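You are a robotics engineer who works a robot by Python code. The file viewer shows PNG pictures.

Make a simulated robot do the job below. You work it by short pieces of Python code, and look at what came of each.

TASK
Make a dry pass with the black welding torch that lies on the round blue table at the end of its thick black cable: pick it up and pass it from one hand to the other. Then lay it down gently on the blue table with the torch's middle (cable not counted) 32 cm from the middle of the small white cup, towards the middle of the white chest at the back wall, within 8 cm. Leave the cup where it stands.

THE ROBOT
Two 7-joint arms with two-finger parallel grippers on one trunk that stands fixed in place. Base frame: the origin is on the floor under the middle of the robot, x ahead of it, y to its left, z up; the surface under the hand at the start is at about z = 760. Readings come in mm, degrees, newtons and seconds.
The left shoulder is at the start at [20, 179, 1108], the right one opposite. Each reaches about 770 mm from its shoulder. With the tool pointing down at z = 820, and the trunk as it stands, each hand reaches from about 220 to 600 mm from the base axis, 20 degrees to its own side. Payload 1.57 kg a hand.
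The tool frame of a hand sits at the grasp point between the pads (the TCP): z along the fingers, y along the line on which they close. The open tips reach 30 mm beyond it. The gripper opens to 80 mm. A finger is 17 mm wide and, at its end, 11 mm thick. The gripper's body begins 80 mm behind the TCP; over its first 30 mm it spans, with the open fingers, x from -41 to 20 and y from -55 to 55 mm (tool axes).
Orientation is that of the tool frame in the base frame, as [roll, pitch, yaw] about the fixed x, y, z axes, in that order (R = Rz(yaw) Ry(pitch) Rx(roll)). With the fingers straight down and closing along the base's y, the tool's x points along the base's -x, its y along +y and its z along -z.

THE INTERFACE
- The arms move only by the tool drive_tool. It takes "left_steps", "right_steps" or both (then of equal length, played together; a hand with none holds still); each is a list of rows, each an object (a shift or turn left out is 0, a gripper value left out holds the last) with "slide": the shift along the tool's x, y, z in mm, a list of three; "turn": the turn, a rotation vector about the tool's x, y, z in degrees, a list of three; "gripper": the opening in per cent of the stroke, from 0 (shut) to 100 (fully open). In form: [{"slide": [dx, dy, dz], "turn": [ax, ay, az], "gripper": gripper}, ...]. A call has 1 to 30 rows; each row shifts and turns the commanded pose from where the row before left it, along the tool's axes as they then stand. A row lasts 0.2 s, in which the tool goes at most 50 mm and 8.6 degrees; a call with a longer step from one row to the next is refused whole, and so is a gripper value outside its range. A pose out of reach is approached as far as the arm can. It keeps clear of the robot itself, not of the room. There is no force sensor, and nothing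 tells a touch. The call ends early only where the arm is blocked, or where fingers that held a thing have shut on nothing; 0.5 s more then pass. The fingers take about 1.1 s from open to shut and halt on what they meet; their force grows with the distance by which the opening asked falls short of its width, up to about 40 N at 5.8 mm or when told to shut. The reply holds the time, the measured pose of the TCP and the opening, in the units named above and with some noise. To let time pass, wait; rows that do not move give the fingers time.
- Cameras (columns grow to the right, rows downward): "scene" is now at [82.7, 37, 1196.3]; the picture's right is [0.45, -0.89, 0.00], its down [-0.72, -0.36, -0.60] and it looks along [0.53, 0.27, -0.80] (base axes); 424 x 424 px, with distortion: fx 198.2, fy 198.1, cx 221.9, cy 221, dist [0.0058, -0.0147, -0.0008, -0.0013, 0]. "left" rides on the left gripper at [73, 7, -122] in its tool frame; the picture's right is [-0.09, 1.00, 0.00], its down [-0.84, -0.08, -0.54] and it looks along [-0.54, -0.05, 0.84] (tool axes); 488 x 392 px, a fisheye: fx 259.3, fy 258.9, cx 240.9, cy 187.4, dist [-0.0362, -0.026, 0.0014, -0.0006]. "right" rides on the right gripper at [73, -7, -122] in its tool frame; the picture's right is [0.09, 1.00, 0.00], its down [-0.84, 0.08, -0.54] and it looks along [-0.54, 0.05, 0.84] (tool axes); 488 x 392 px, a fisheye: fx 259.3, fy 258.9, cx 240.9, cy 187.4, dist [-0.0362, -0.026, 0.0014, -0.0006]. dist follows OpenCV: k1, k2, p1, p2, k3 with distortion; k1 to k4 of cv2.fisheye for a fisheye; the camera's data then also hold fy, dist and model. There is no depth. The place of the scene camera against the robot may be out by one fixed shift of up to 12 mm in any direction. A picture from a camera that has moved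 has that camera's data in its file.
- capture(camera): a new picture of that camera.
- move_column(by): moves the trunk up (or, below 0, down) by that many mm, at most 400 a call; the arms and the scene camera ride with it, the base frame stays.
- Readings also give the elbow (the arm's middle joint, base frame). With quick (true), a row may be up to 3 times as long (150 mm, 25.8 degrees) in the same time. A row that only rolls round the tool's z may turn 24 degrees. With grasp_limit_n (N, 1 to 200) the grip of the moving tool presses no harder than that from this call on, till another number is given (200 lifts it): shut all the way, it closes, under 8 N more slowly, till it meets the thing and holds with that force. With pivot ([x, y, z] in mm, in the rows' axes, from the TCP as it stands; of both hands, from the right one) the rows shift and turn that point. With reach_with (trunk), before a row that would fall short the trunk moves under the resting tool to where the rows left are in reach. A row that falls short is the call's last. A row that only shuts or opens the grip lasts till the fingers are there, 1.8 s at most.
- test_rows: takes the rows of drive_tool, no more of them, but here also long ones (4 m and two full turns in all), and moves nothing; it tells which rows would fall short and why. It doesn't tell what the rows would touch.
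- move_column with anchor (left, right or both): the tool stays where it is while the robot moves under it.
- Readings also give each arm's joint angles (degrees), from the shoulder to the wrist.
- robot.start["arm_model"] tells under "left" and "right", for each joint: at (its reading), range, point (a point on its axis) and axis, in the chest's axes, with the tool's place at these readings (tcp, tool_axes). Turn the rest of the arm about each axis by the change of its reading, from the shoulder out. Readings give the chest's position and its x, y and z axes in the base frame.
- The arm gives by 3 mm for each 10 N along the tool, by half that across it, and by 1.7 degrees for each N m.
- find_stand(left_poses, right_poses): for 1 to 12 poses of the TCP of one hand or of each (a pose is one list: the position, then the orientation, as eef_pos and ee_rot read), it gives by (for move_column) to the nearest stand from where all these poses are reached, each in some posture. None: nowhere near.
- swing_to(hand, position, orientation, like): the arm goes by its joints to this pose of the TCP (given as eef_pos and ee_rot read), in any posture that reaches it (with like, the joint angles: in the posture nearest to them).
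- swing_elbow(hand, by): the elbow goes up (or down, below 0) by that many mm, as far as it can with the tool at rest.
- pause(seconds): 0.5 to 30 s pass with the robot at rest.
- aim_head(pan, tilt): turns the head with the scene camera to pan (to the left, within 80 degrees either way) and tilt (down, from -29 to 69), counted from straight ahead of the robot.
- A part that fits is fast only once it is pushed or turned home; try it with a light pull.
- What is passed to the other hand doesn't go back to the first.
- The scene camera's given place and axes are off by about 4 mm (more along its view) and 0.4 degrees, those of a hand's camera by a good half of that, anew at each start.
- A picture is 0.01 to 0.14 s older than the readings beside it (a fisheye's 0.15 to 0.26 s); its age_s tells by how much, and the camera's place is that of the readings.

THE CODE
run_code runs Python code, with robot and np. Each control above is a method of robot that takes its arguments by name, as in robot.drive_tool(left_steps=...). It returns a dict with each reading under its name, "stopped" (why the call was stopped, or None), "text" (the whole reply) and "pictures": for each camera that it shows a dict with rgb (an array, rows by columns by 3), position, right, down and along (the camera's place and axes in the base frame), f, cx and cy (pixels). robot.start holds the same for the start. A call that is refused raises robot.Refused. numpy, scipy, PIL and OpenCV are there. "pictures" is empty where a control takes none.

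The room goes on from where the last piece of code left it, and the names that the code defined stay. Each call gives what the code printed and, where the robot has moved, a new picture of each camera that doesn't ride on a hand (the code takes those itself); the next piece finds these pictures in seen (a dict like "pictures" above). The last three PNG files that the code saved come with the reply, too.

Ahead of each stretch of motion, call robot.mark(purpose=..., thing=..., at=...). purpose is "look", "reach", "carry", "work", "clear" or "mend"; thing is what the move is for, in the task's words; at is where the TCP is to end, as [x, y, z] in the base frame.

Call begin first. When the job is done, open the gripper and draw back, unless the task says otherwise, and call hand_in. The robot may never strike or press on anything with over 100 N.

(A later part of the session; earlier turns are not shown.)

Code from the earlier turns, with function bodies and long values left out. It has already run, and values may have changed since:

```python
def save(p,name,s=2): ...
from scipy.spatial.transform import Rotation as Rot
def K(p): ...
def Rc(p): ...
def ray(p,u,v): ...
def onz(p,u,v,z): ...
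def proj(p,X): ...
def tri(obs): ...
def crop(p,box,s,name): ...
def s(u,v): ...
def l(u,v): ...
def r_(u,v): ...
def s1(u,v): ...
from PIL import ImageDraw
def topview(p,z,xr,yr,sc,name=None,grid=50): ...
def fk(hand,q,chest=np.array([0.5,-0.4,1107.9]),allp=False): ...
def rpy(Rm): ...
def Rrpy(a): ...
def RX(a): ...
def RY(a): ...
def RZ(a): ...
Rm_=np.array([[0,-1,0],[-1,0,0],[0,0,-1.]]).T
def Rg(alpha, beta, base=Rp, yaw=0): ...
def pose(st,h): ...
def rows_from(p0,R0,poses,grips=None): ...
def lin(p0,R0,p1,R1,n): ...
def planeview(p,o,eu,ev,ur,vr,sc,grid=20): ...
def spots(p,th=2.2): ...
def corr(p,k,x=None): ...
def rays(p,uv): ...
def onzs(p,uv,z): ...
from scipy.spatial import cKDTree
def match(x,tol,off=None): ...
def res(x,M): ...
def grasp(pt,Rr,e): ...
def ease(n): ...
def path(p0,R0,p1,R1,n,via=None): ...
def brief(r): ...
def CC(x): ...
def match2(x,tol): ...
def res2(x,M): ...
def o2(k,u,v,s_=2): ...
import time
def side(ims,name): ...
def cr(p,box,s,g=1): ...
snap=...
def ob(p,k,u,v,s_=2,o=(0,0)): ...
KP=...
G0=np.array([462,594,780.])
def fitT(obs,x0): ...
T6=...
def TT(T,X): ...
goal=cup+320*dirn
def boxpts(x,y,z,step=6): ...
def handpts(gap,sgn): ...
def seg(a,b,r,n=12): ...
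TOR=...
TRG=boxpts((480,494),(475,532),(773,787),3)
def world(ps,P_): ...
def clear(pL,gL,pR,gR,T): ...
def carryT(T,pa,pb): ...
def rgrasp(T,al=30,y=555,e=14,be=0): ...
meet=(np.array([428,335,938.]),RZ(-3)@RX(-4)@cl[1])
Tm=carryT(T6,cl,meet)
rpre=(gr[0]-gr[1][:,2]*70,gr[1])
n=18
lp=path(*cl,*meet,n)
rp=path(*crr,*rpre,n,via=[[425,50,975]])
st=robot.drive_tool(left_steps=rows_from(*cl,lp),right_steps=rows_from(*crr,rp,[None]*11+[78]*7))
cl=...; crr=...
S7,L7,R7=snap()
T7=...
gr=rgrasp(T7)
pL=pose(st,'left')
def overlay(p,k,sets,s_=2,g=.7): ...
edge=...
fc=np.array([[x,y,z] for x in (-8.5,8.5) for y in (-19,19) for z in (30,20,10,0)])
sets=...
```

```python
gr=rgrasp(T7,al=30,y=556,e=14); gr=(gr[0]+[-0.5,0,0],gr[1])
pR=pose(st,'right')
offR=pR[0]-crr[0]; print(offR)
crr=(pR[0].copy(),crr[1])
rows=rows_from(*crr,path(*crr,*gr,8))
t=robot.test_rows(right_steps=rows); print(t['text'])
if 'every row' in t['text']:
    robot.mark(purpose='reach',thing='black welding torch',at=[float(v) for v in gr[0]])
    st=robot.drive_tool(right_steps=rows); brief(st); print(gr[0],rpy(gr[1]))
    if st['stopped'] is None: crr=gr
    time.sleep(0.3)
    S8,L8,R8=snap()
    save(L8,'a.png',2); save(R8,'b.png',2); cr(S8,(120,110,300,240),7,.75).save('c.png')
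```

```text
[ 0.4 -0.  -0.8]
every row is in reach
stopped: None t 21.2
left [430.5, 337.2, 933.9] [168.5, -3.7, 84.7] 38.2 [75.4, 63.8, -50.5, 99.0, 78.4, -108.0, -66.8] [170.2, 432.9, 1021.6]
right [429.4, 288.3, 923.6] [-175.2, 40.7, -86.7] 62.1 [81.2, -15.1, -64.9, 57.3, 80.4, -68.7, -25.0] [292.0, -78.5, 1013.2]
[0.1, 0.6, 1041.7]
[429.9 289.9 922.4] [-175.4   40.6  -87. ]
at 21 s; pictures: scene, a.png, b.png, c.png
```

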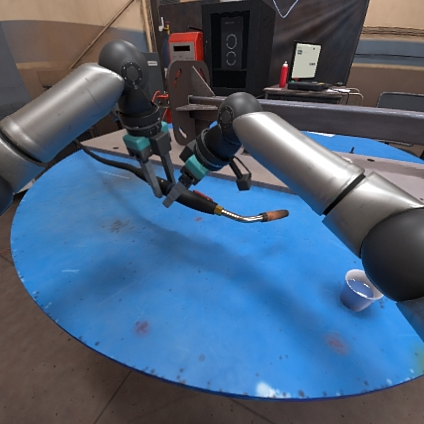

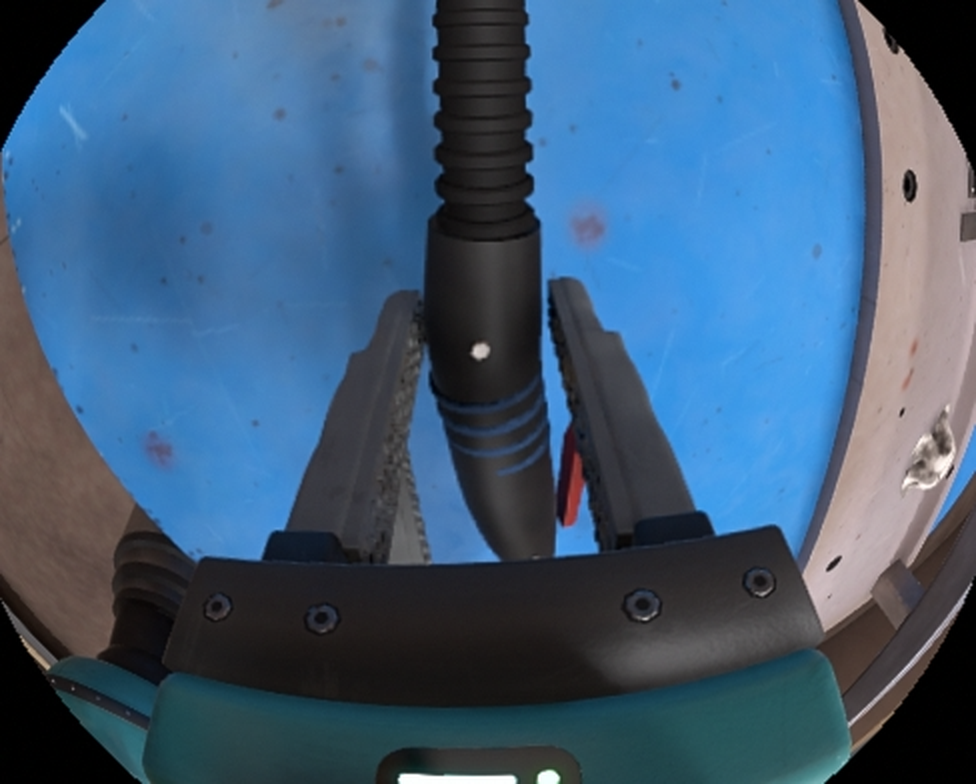

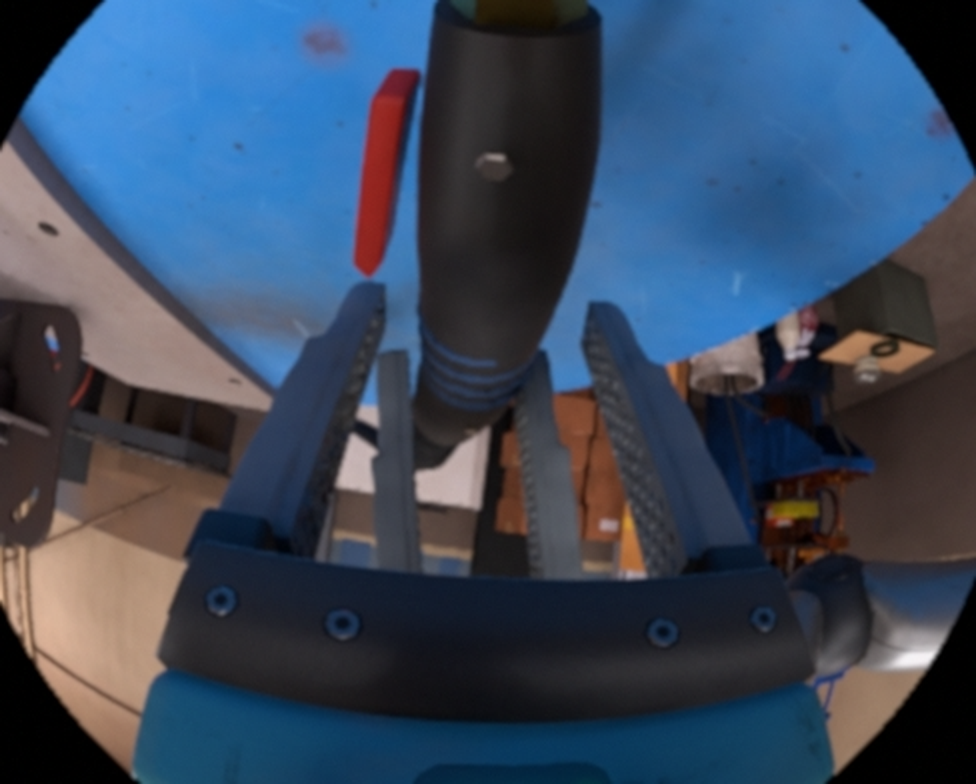

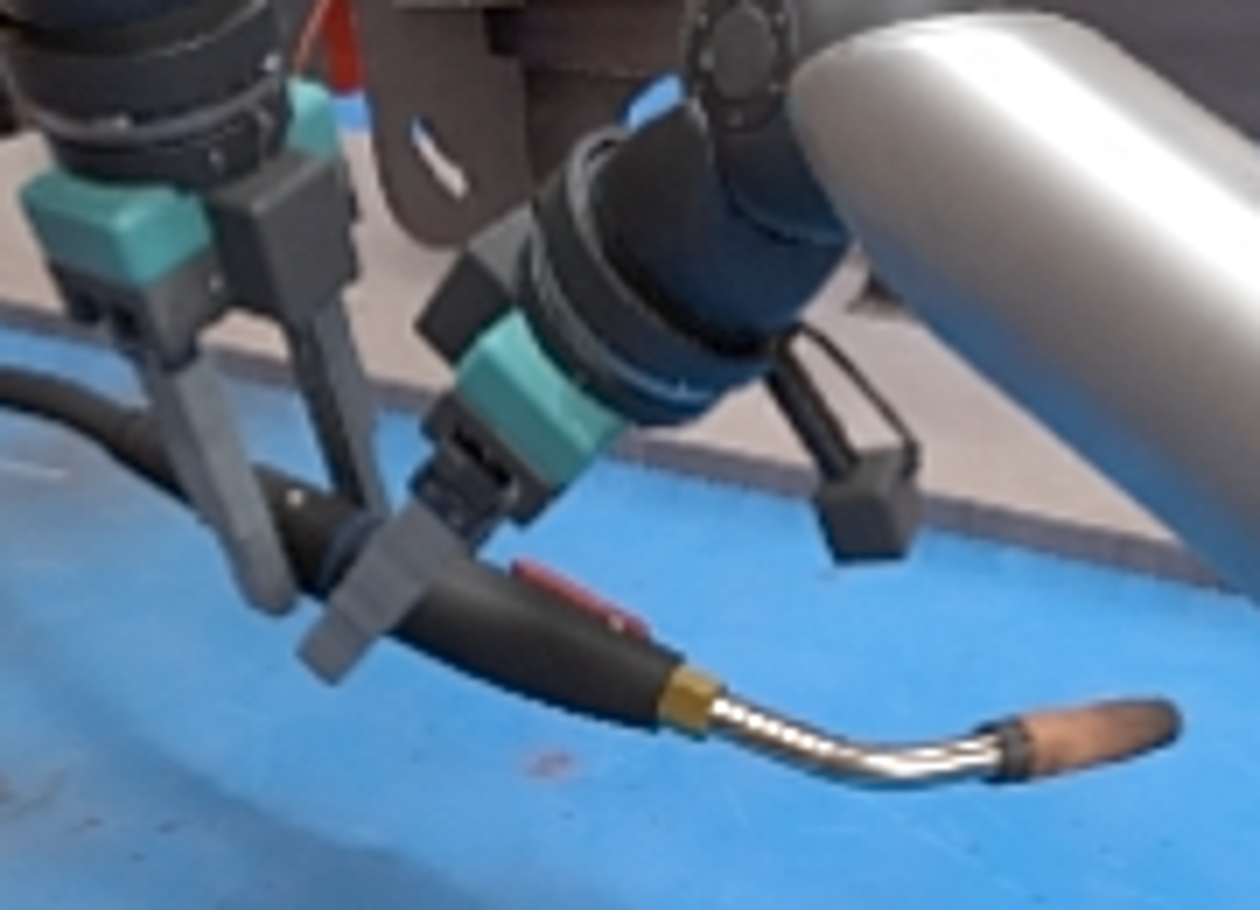

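```python
pR=pose(st,'right'); pL=pose(st,'left')
X,e_=tri([ob(R7,'r',414,218),ob(R8,'r',368,272),ob(S8,'s',517,565,7,(120,110))]); print('trig in tool',pR[1].T@(X-pR[0]),e_)
T8=fitT([('rs',ob(L8,'l',480.5,351.5)),('rs',ob(S7,'s',486,544,3)),('fs',ob(S7,'s',625,596,3)),('br',ob(S7,'s',655,630,3)),('col',ob(S7,'s',794,652,3)),('tip',ob(S7,'s',863,639,3)),('fs',ob(R7,'r',501,147)),('rs',ob(R7,'r',481,346)),('fs',ob(R8,'r',494,168))],np.array([435,337,916,12,0,0.]))
print('handle in tool',pR[1].T@(TT(T8,[459.5,556,780])-pR[0])); print(clear(pL,38.2,pR,38,T8))
MID=np.array([483,485,780.])
def lying(mid,yaw): 
    Rz=RZ(yaw); return (np.r_[mid,780]-Rz@(MID-G0),Rz)
for yaw in (0,-5,-10):
  for dy in (0,10,20):
    Tf=lying(goal+[0,dy],yaw); D=Tf[1]@T8[1].T; pf=(Tf[0]+D@(pR[0]-T8[0]),D@pR[1])
    print(yaw,dy,pf[0],rpy(pf[1]),robot.test_rows(right_steps=rows_from(*pR,path(*pR,*pf,10)))['text'])
```

```text
trig in tool [ 21.2 -31.8   6.1] [0.6928538845377376, 0.7892677999315406, 0.3104248860346704]
fit [432.7 337.2 917.    9.9  -1.9  -0. ] res [ 0.7 -0.5  0.9 -0.1  0.3  0.2  1.3 -0.3 -0.6 -0.3 -0.3  0.   1.6  1.
  1.4  0.4 -0.7 -0.6]
handle in tool [-0.  -0.1 17.5]
{'fing-L': 13, 'fing-torch': -1, 'trig': 9, 'zmin': 893, 'body-L': 24, 'body-torch': 48, 'cam-L': 137, 'cam-torch': 60}
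0 0 [426.2 262.5 795. ] [-178.1   30.8  -88.3] every row is in reach
0 10 [426.2 272.5 795. ] [-178.1   30.8  -88.3] every row is in reach
0 20 [426.2 282.5 795. ] [-178.1   30.8  -88.3] every row is in reach
-5 0 [431.7 264.3 795. ] [-178.1   30.8  -93.3] every row is in reach
-5 10 [431.7 274.3 795. ] [-178.1   30.8  -93.3] every row is in reach
-5 20 [431.7 284.3 795. ] [-178.1   30.8  -93.3] every row is in reach
-10 0 [437.4 265.7 795. ] [-178.1   30.8  -98.3] every row is in reach
-10 10 [437.4 275.7 795. ] [-178.1   30.8  -98.3] every row is in reach
-10 20 [437.4 285.7 795. ] [-178.1   30.8  -98.3] every row is in reach
at 21 s; pictures: scene
```

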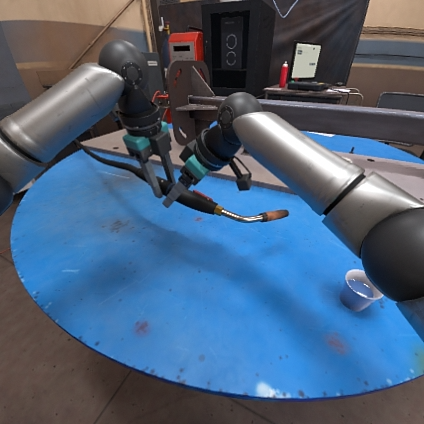

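```python
st=robot.drive_tool(right_steps=[{'gripper':0}]); brief(st)
time.sleep(0.3)
S9,L9,R9=snap()
save(R9,'b.png',2); cr(S9,(120,110,300,240),7,.75).save('c.png')
# plan the left hand's retreat
lend=(np.array([365,430,1015.]),RZ(8)@RY(-10)@cl[1])
lp=path(*cl,*lend,11,via=[cl[0]-cl[1][:,2]*55+[0,8,0],cl[0]-cl[1][:,2]*80+[0,25,0]])
print(robot.test_rows(left_steps=[{'gripper':85}]+rows_from(*cl,lp))['text'])
W=TT(T8,TOR[:,:3])
for a in lp:
    w=world(a,handpts(68,1)['fing']); print(a[0],round((np.linalg.norm(w[:,None]-W[None],axis=2)-TOR[:,3]).min()),{k:v for k,v in clear(a,68,pR,38,T8).items() if '-L' in k})
```

```text
stopped: None t 22.2
left [428.4, 336.0, 935.4] [168.8, -3.7, 84.2] 38.2 [75.3, 63.9, -50.6, 99.1, 78.6, -108.1, -67.2] [170.2, 432.9, 1021.6]
right [431.0, 288.1, 923.2] [-175.0, 40.7, -87.0] 36.6 [81.3, -15.1, -64.9, 57.2, 80.1, -68.6, -24.8] [291.9, -79.1, 1009.9]
[0.1, 0.5, 1041.7]
every row is in reach
[426.1 336.  946.7] 13 {'fing-L': 19, 'body-L': 27, 'cam-L': 139}
[423.7 337.8 957.6] 15 {'fing-L': 25, 'body-L': 34, 'cam-L': 145}
[420.7 340.7 969.6] 20 {'fing-L': 35, 'body-L': 44, 'cam-L': 152}
[417.  345.4 981.5] 28 {'fing-L': 46, 'body-L': 55, 'cam-L': 162}
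[412.3 352.4 992.4] 35 {'fing-L': 58, 'body-L': 68, 'cam-L': 174}
[ 406.4  362.1 1001.2] 43 {'fing-L': 72, 'body-L': 81, 'cam-L': 187}
[ 398.9  374.5 1007.7] 48 {'fing-L': 86, 'body-L': 96, 'cam-L': 201}
[ 390.3  388.9 1011.9] 55 {'fing-L': 101, 'body-L': 110, 'cam-L': 217}
[ 381.1  404.  1014.1] 59 {'fing-L': 116, 'body-L': 125, 'cam-L': 232}
[ 372.3  418.2 1015. ] 62 {'fing-L': 129, 'body-L': 138, 'cam-L': 247}
[ 365.  430. 1015.] 64 {'fing-L': 141, 'body-L': 149, 'cam-L': 259}
at 22 s; pictures: scene, b.png, c.png
```

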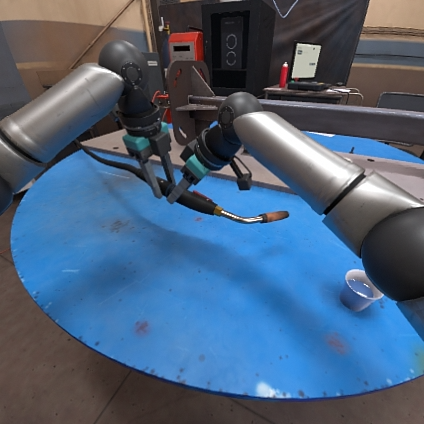

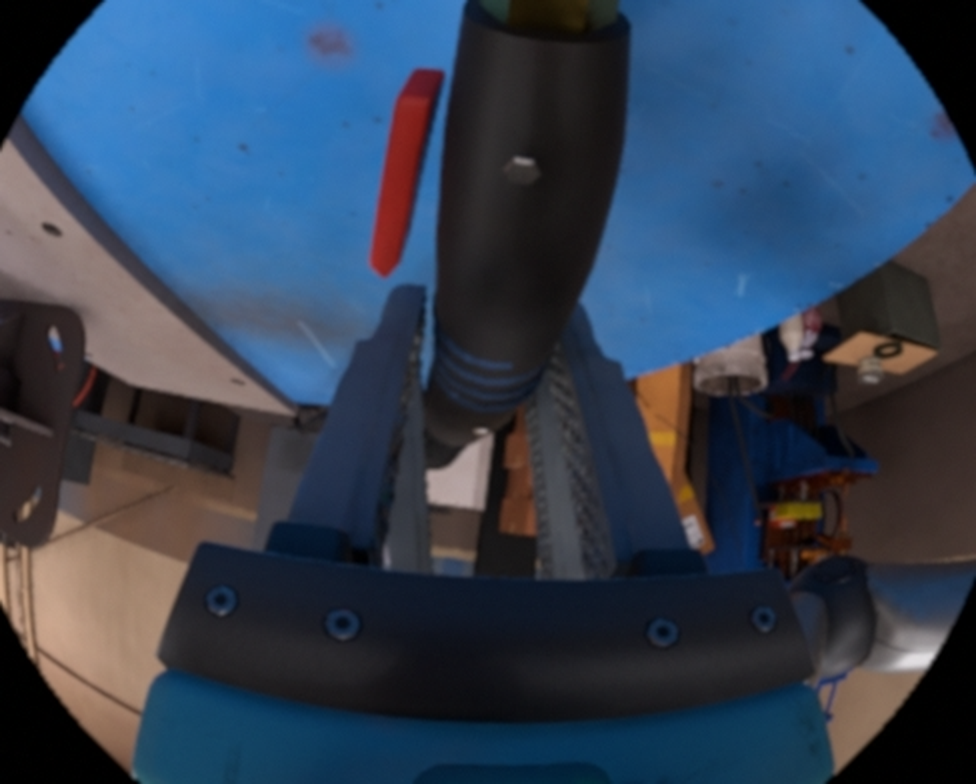

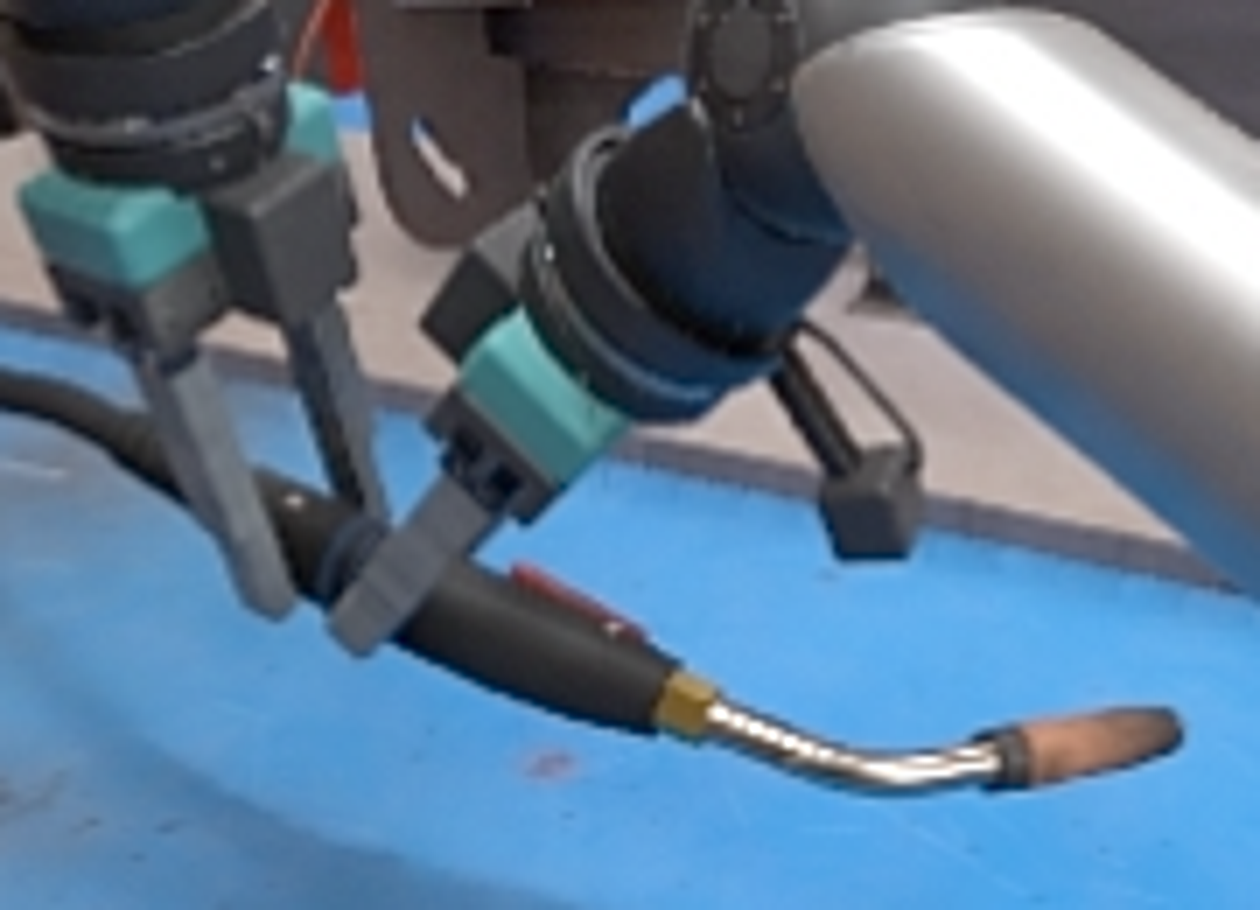

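```python
robot.mark(purpose='clear',thing='black welding torch',at=[float(v) for v in lend[0]])
st=robot.drive_tool(left_steps=[{'gripper':85}]+rows_from(*cl,lp,[None]*5+[100]*6)); brief(st)
if st['stopped'] is None: cl=lend
time.sleep(0.3)
S10,L10,R10=snap()
save(L10,'a.png',2); save(R10,'b.png',2); cr(S10,(120,110,300,240),7,.75).save('c.png')
```

```text
stopped: None t 26.0
left [365.2, 429.7, 1012.9] [158.6, -4.6, 93.1] 79.8 [82.8, 83.6, -47.9, 103.4, 84.9, -105.8, -71.4] [76.0, 468.1, 1055.6]
right [428.7, 289.0, 919.7] [-175.8, 40.0, -87.5] 36.2 [81.0, -15.6, -65.3, 56.5, 80.2, -68.8, -24.7] [294.3, -74.5, 1012.5]
[0.8, 0.8, 1043.1]
at 26 s; pictures: scene, a.png, b.png, c.png
```

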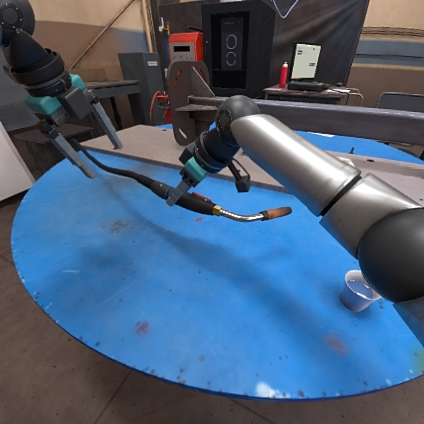

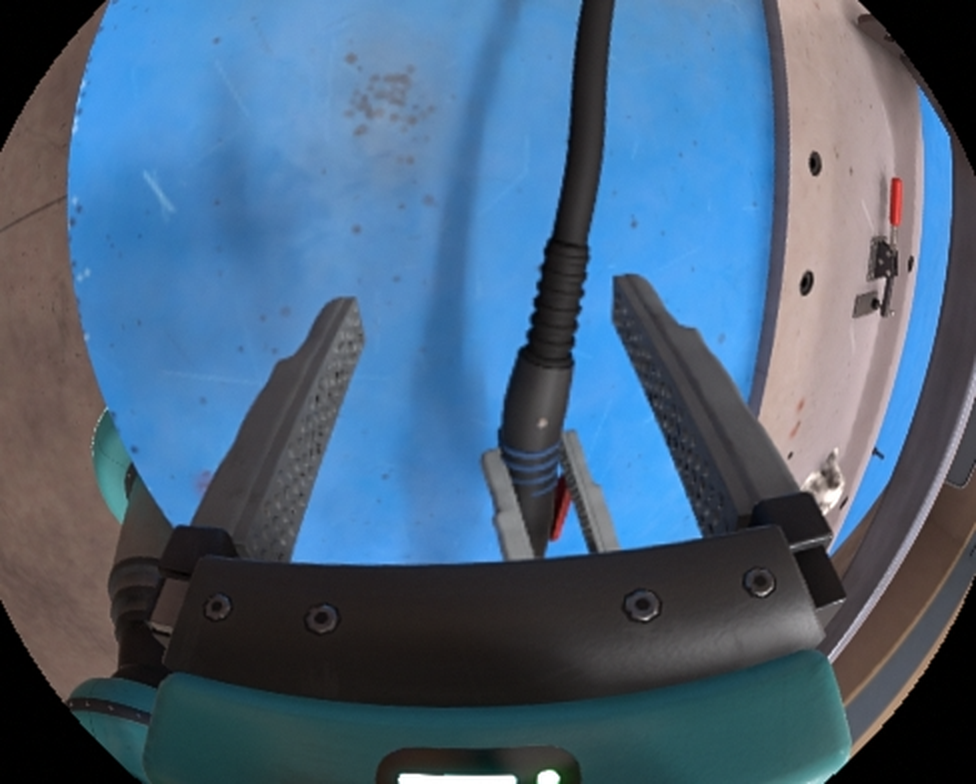

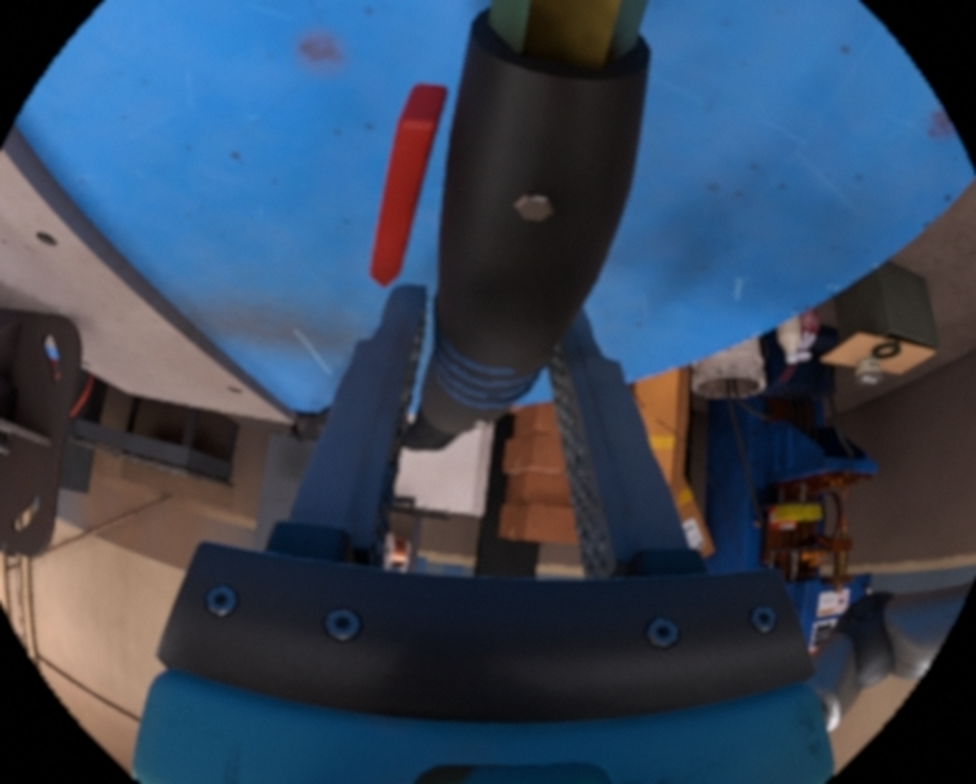

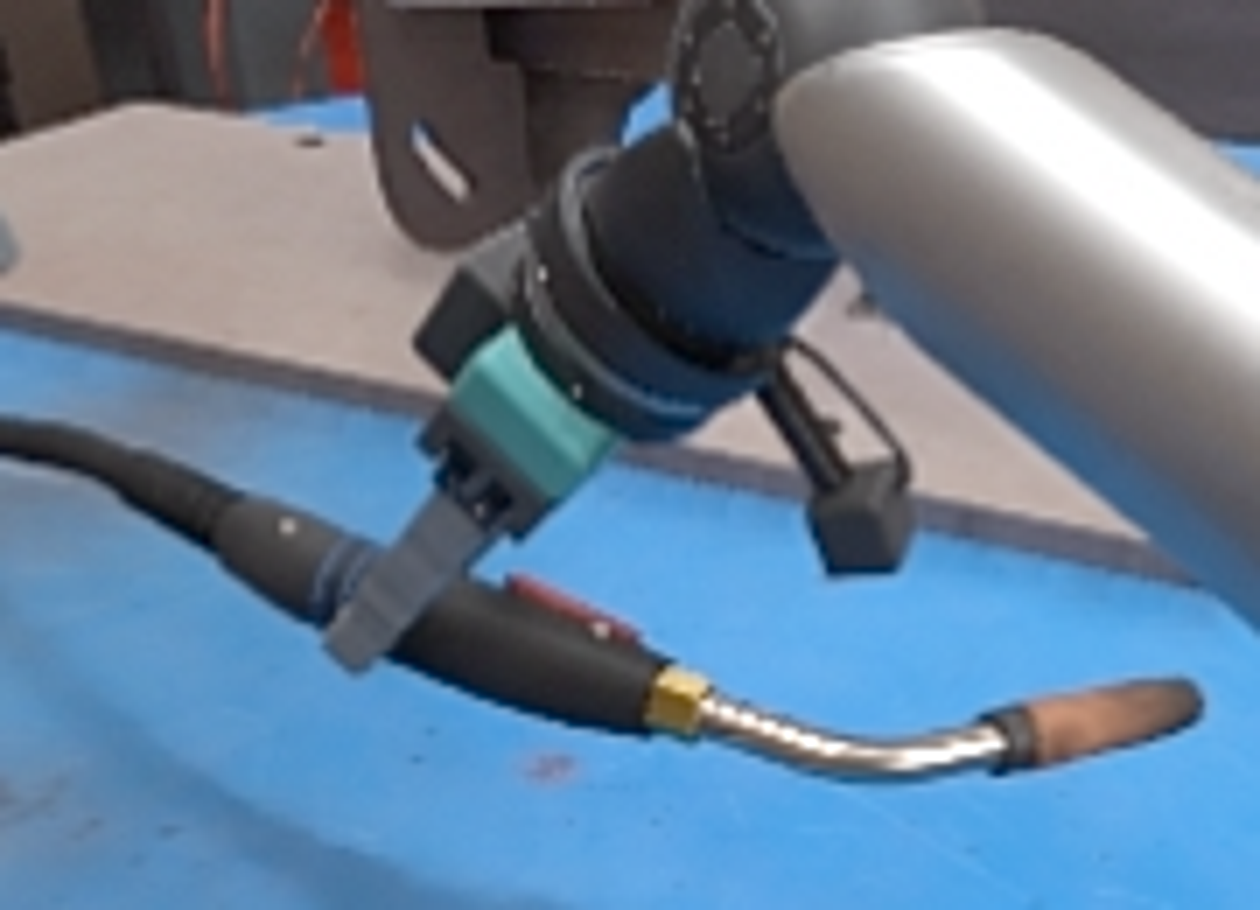

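```python
o=(120,110)
T10=fitT([('rs',ob(L10,'l',542,424)),('rs',ob(S10,'s',287,526,7,o)),('fs',ob(S10,'s',600,628,7,o)),('br',ob(S10,'s',677,702,7,o)),('col',ob(S10,'s',1012,739,7,o)),('tip',ob(S10,'s',1196,701,7,o)),('fs',ob(R10,'r',533,208))],np.array([435,337,916,5,0,0.]))
pR=pose(st,'right'); pL=pose(st,'left')
print('handle in tool',pR[1].T@(TT(T10,[459.5,556,780])-pR[0]),'tip',TT(T10,KP['tip']),'mid',TT(T10,MID)); print(clear(pL,80,pR,36.2,T10))
def place(T,pR,yaw,dy=0,dz=0):
    Tf=lying(goal+[0,dy],yaw); D=Tf[1]@T[1].T; return (Tf[0]+D@(pR[0]-T[0])+[0,0,dz],D@pR[1]),Tf
for yaw in (0,-3,-6):
    pf,Tf=place(T10,pR,yaw)
    print(pf[0],rpy(pf[1]),clear(pL,80,pf,36,Tf),clear(pL,80,pf,60,Tf)['zmin'],robot.test_rows(right_steps=rows_from(*pR,path(*pR,*pf,10)))['text'])
cr(S10,(40,110,200,220),7,.75).save('c.png')
```

```text
fit [430.  339.2 910.7   5.6  -4.8  -1.7] res [ 0.2 -0.4  0.5 -0.3  0.6  0.3  1.2  0.1 -0.2 -0.1 -0.9 -0.2  0.2  0.1]
handle in tool [-1.3  2.9 17.8] tip [518.8  52.6 883.3] mid [448.2 230.  901.7]
{'fing-L': 142, 'fing-torch': -4, 'trig': 6, 'zmin': 890, 'body-L': 148, 'body-torch': 43, 'cam-L': 257, 'cam-torch': 50}
[430.3 260.5 793.8] [178.   34.5 -89.6] {'fing-L': 234, 'fing-torch': -4, 'trig': 6, 'zmin': 763, 'body-L': 208, 'body-torch': 43, 'cam-L': 318, 'cam-torch': 50} 763 every row is in reach
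[433.4 261.4 793.8] [178.   34.5 -92.6] {'fing-L': 233, 'fing-torch': -4, 'trig': 6, 'zmin': 763, 'body-L': 207, 'body-torch': 43, 'cam-L': 316, 'cam-torch': 50} 763 every row is in reach
[436.6 262.2 793.8] [178.   34.5 -95.6] {'fing-L': 232, 'fing-torch': -4, 'trig': 6, 'zmin': 763, 'body-L': 206, 'body-torch': 43, 'cam-L': 314, 'cam-torch': 50} 763 every row is in reach
at 26 s; pictures: scene, c.png
```

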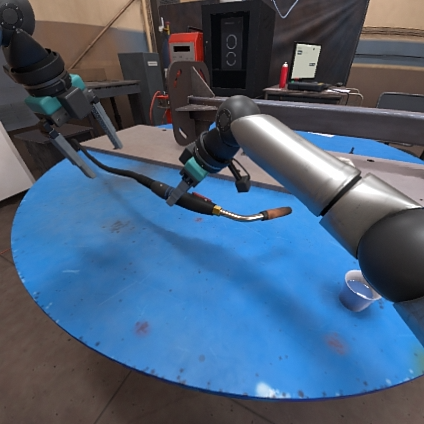

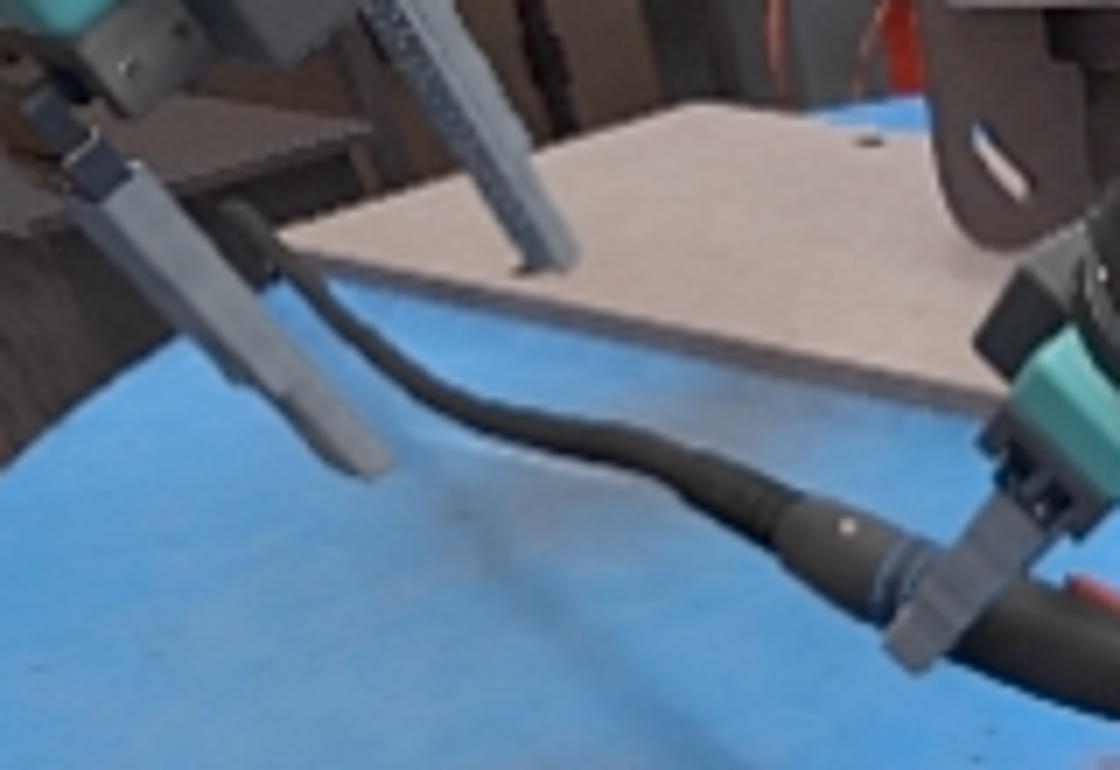

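```python
pf,Tf=place(T10,pR,-3)
robot.mark(purpose='carry',thing='black welding torch',at=[float(v) for v in pf[0]])
tgt=(crr[0]+pf[0]-pR[0]+[0,0,16],pf[1]@pR[1].T@crr[1])
d_=tgt[0]-crr[0]
rp=path(*crr,*tgt,14,via=[crr[0]+d_*[.8,.8,.68]])
print([round(float(p[0][2])) for p in rp])
rows=rows_from(*crr,rp)
t=robot.test_rows(right_steps=rows); print(t['text'])
if 'every row' in t['text']:
    st=robot.drive_tool(right_steps=rows); brief(st)
    if st['stopped'] is None: crr=tgt
    time.sleep(0.3)
    S11,L11,R11=snap()
    save(L11,'a.png',2); save(R11,'b.png',2); cr(S11,(140,160,320,290),7,.75).save('c.png')
```

```text
[916, 908, 899, 889, 879, 868, 858, 848, 839, 831, 825, 820, 816, 813]
every row is in reach
stopped: None t 29.1
left [365.3, 429.7, 1012.9] [158.6, -4.6, 93.1] 79.8 [82.8, 83.6, -47.9, 103.4, 84.9, -105.8, -71.4] [76.0, 468.1, 1055.6]
right [434.0, 264.2, 811.1] [178.4, 35.7, -92.4] 36.1 [71.5, -13.7, -70.9, 52.6, 79.3, -65.5, -29.4] [284.5, -84.0, 964.9]
[0.9, 0.9, 1043.0]
at 29 s; pictures: scene, a.png, b.png, c.png
```

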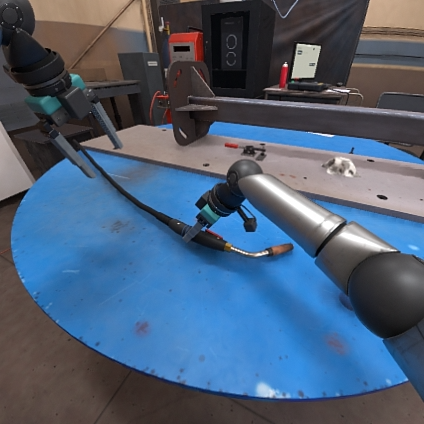

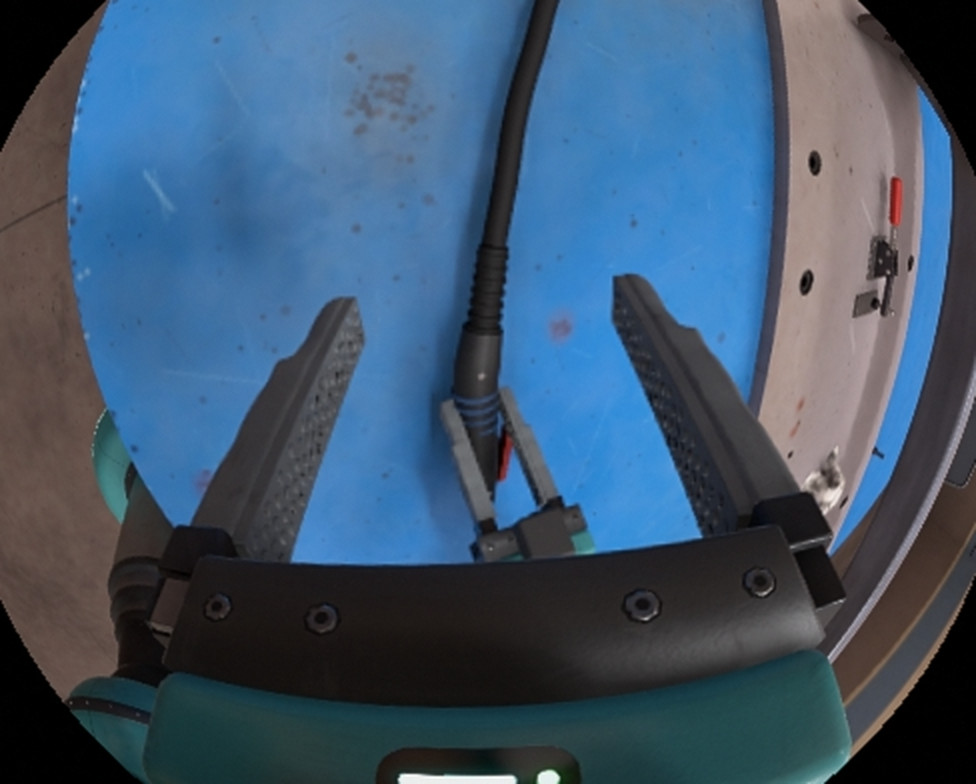

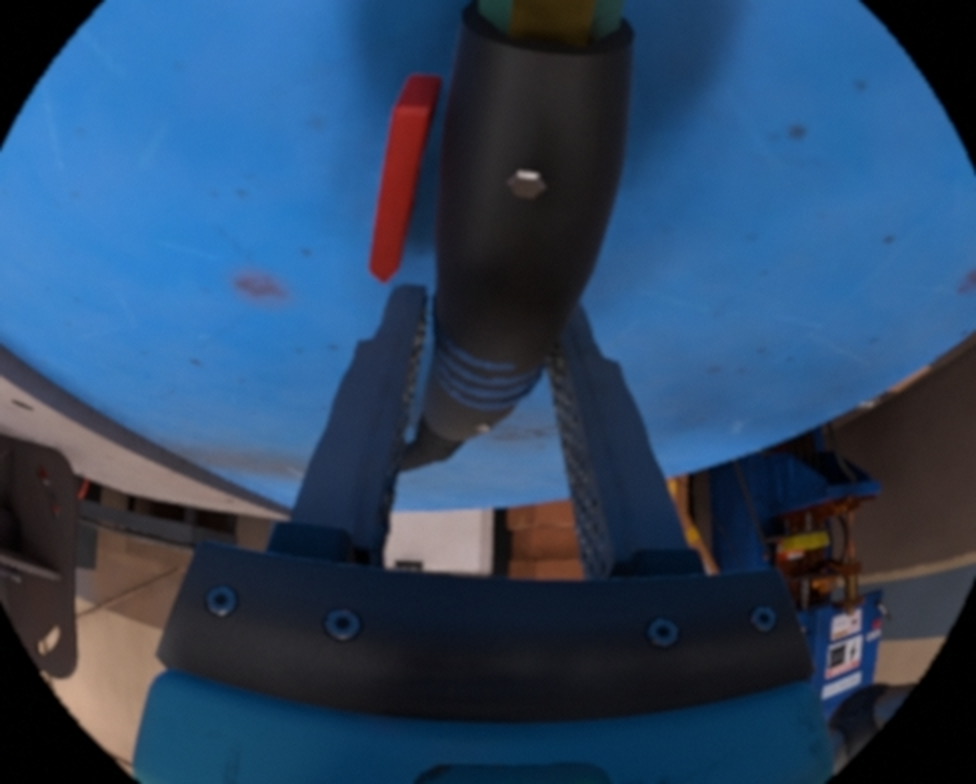

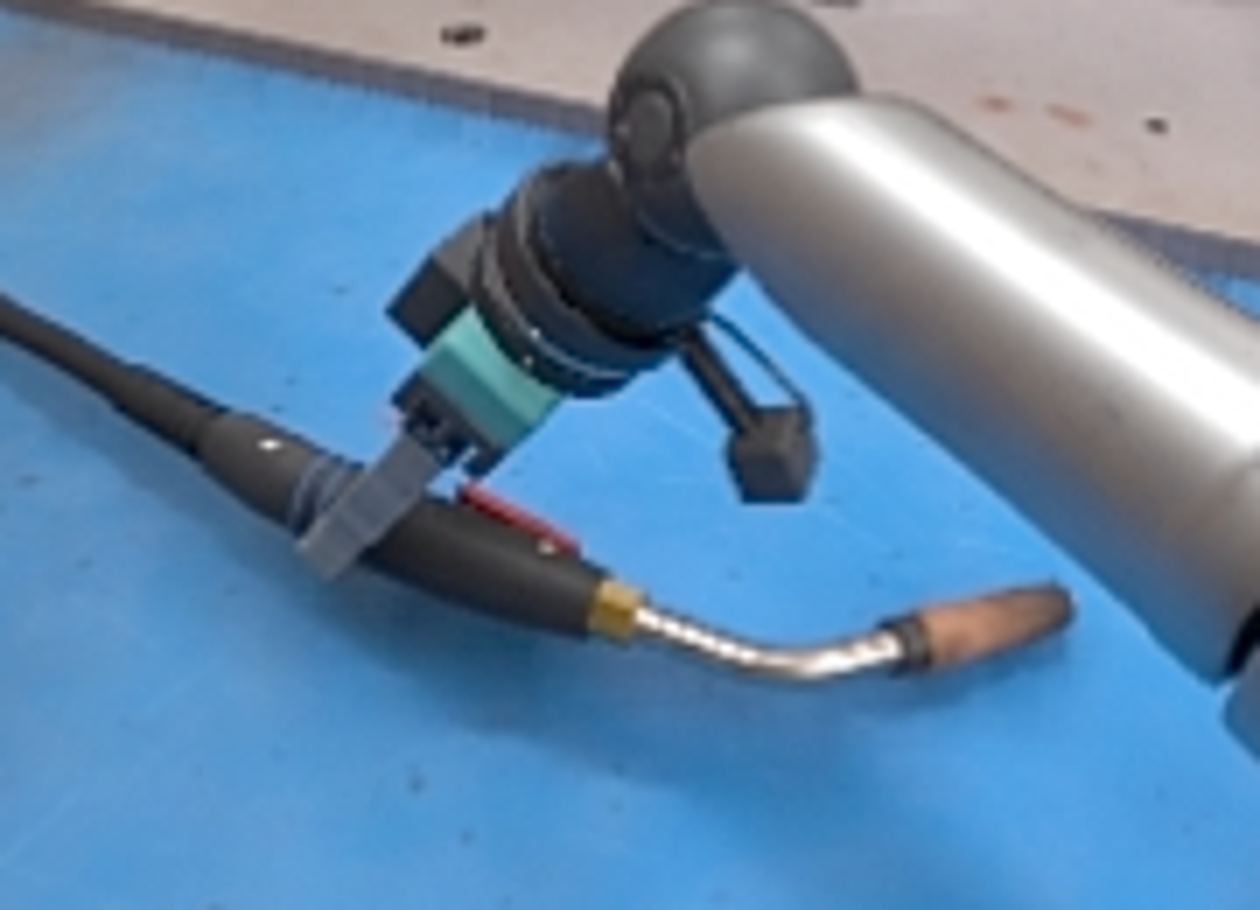

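```python
o=(140,160)
T11=fitT([('rs',ob(L11,'l',481,376.5)),('rs',ob(S11,'s',270,444,7,o)),('fs',ob(S11,'s',547,547,7,o)),('br',ob(S11,'s',615,611,7,o)),('col',ob(S11,'s',909,646,7,o)),('tip',ob(S11,'s',1067,605,7,o)),('fs',ob(R11,'r',527,184)),('rs',ob(R11,'r',484,428))],np.array([435,310,796,2,0,-3.]))
pR=pose(st,'right')
print('handle',TT(T11,[459.5,556,780]),'in tool',pR[1].T@(TT(T11,[459.5,556,780])-pR[0]),'tip',TT(T11,KP['tip']),'mid',TT(T11,MID)); print(clear(pL,80,pR,36.2,T11))
print(crr[0],rpy(crr[1]))
```

```text
fit [435.9 312.5 796.2   3.2  -0.6  -2.4] res [ 0.4 -0.7  0.6  0.6  0.6  0.4  1.   0.4 -0.2 -0.1 -0.3 -0.1  0.   0.1
  0.2  0.2]
handle [431.8 274.7 794. ] in tool [ 1.5  2.1 20. ] tip [519.6  23.9 773.9] mid [452.3 202.8 790.2]
{'fing-L': 222, 'fing-torch': -3, 'trig': 9, 'zmin': 781, 'body-L': 200, 'body-torch': 49, 'cam-L': 310, 'cam-torch': 59}
[434.6 262.3 812.6] [178.3  35.1 -92.2]
at 29 s; pictures: none, as the robot has not moved
```

```python
tgt=(crr[0]+[0,0,-19],crr[1])
st=robot.drive_tool(right_steps=rows_from(*crr,path(*crr,*tgt,7,via=[crr[0]+[0,0,-13]]))); brief(st)
if st['stopped'] is None: crr=tgt
time.sleep(0.3)
S12,L12,R12=snap()
cr(L12,(190,130,310,270),7,.75).save('a.png'); save(R12,'b.png',2); cr(S12,(140,160,320,290),7,.75).save('c.png')
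```

```text
stopped: None t 30.9
left [365.1, 429.5, 1013.1] [158.6, -4.6, 93.1] 79.8 [82.8, 83.6, -47.9, 103.4, 84.9, -105.8, -71.4] [76.0, 468.1, 1055.6]
right [434.7, 261.8, 796.0] [178.9, 35.5, -92.0] 35.9 [70.0, -13.9, -71.5, 51.8, 78.5, -64.2, -30.7] [283.1, -82.2, 953.4]
[0.6, 0.7, 1043.0]
at 31 s; pictures: scene, a.png, b.png, c.png
```

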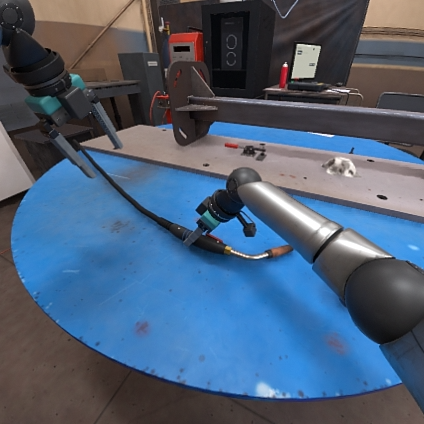

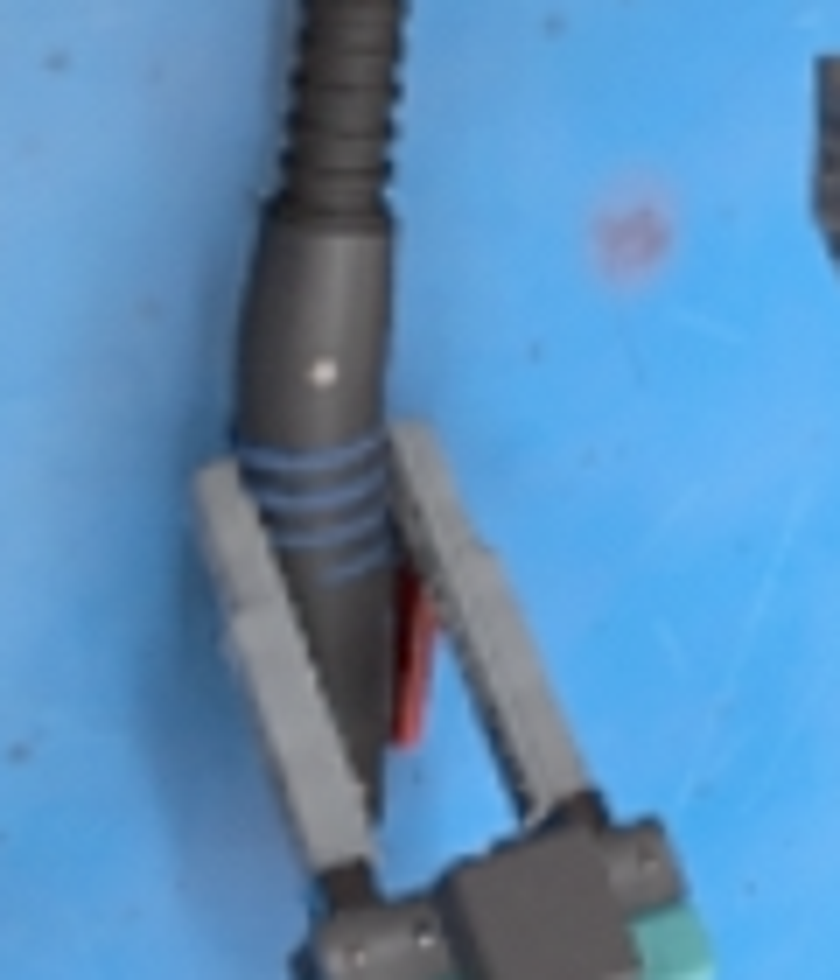

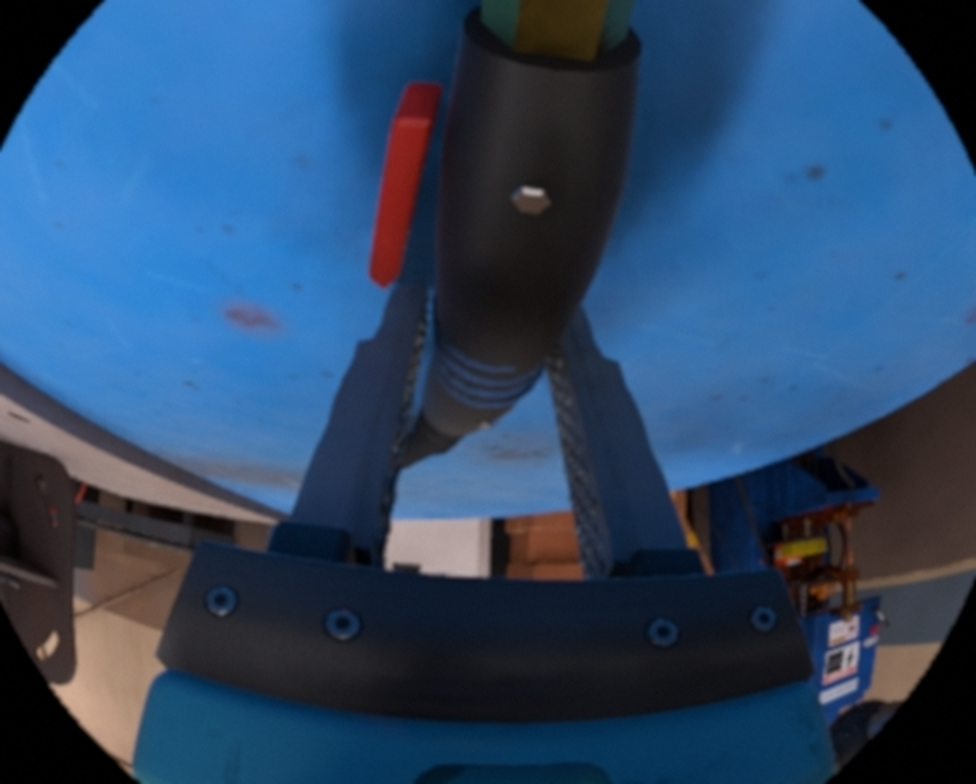

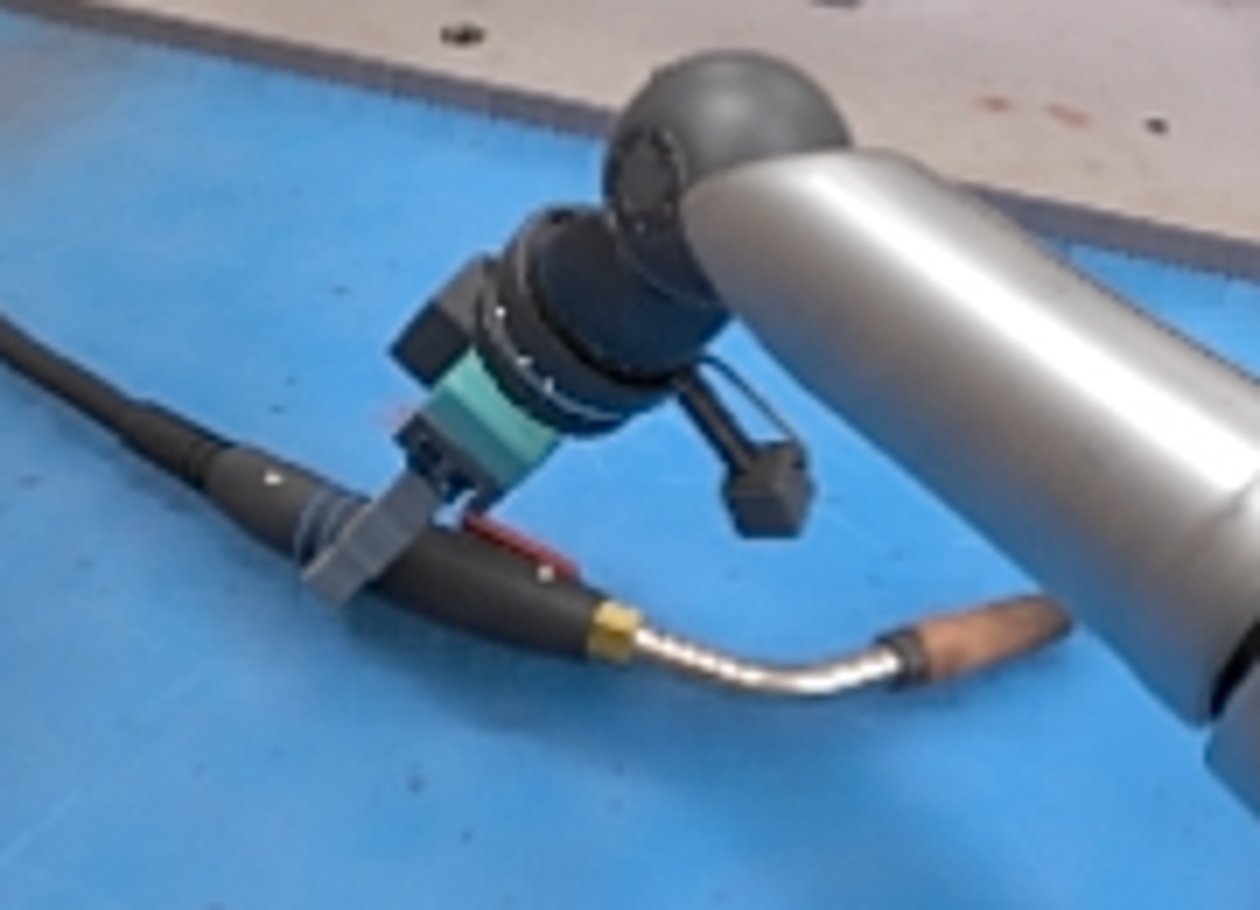

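```python
rend=(np.array([400,130,950.]),RZ(-12)@RX(-5)@crr[1])
rp=path(*crr,*rend,12,via=[crr[0]+[0,-5,65],crr[0]+[-8,-50,120]])
rows=[{'gripper':100}]+rows_from(*crr,rp)
t=robot.test_rows(right_steps=rows); print(t['text'])
if 'every row' in t['text']:
    robot.mark(purpose='clear',thing='black welding torch',at=[float(v) for v in rend[0]])
    st=robot.drive_tool(right_steps=rows); brief(st)
    if st['stopped'] is None: crr=rend
    time.sleep(0.5)
    S13,L13,R13=snap()
    save(L13,'a.png',2); save(R13,'b.png',2); save(S13,'c.png',3)
```

```text
every row is in reach
stopped: None t 35.6
left [364.8, 429.2, 1013.4] [158.6, -4.6, 93.1] 79.8 [82.6, 83.7, -48.0, 103.6, 84.9, -105.5, -71.3] [76.4, 466.1, 1056.5]
right [399.0, 129.6, 950.3] [178.7, 30.2, -103.9] 79.9 [82.2, 11.0, -63.0, 94.5, 83.0, -85.4, 3.7] [311.4, -209.9, 1017.9]
[0.2, 0.5, 1043.9]
at 36 s; pictures: scene, a.png, b.png, c.png
```

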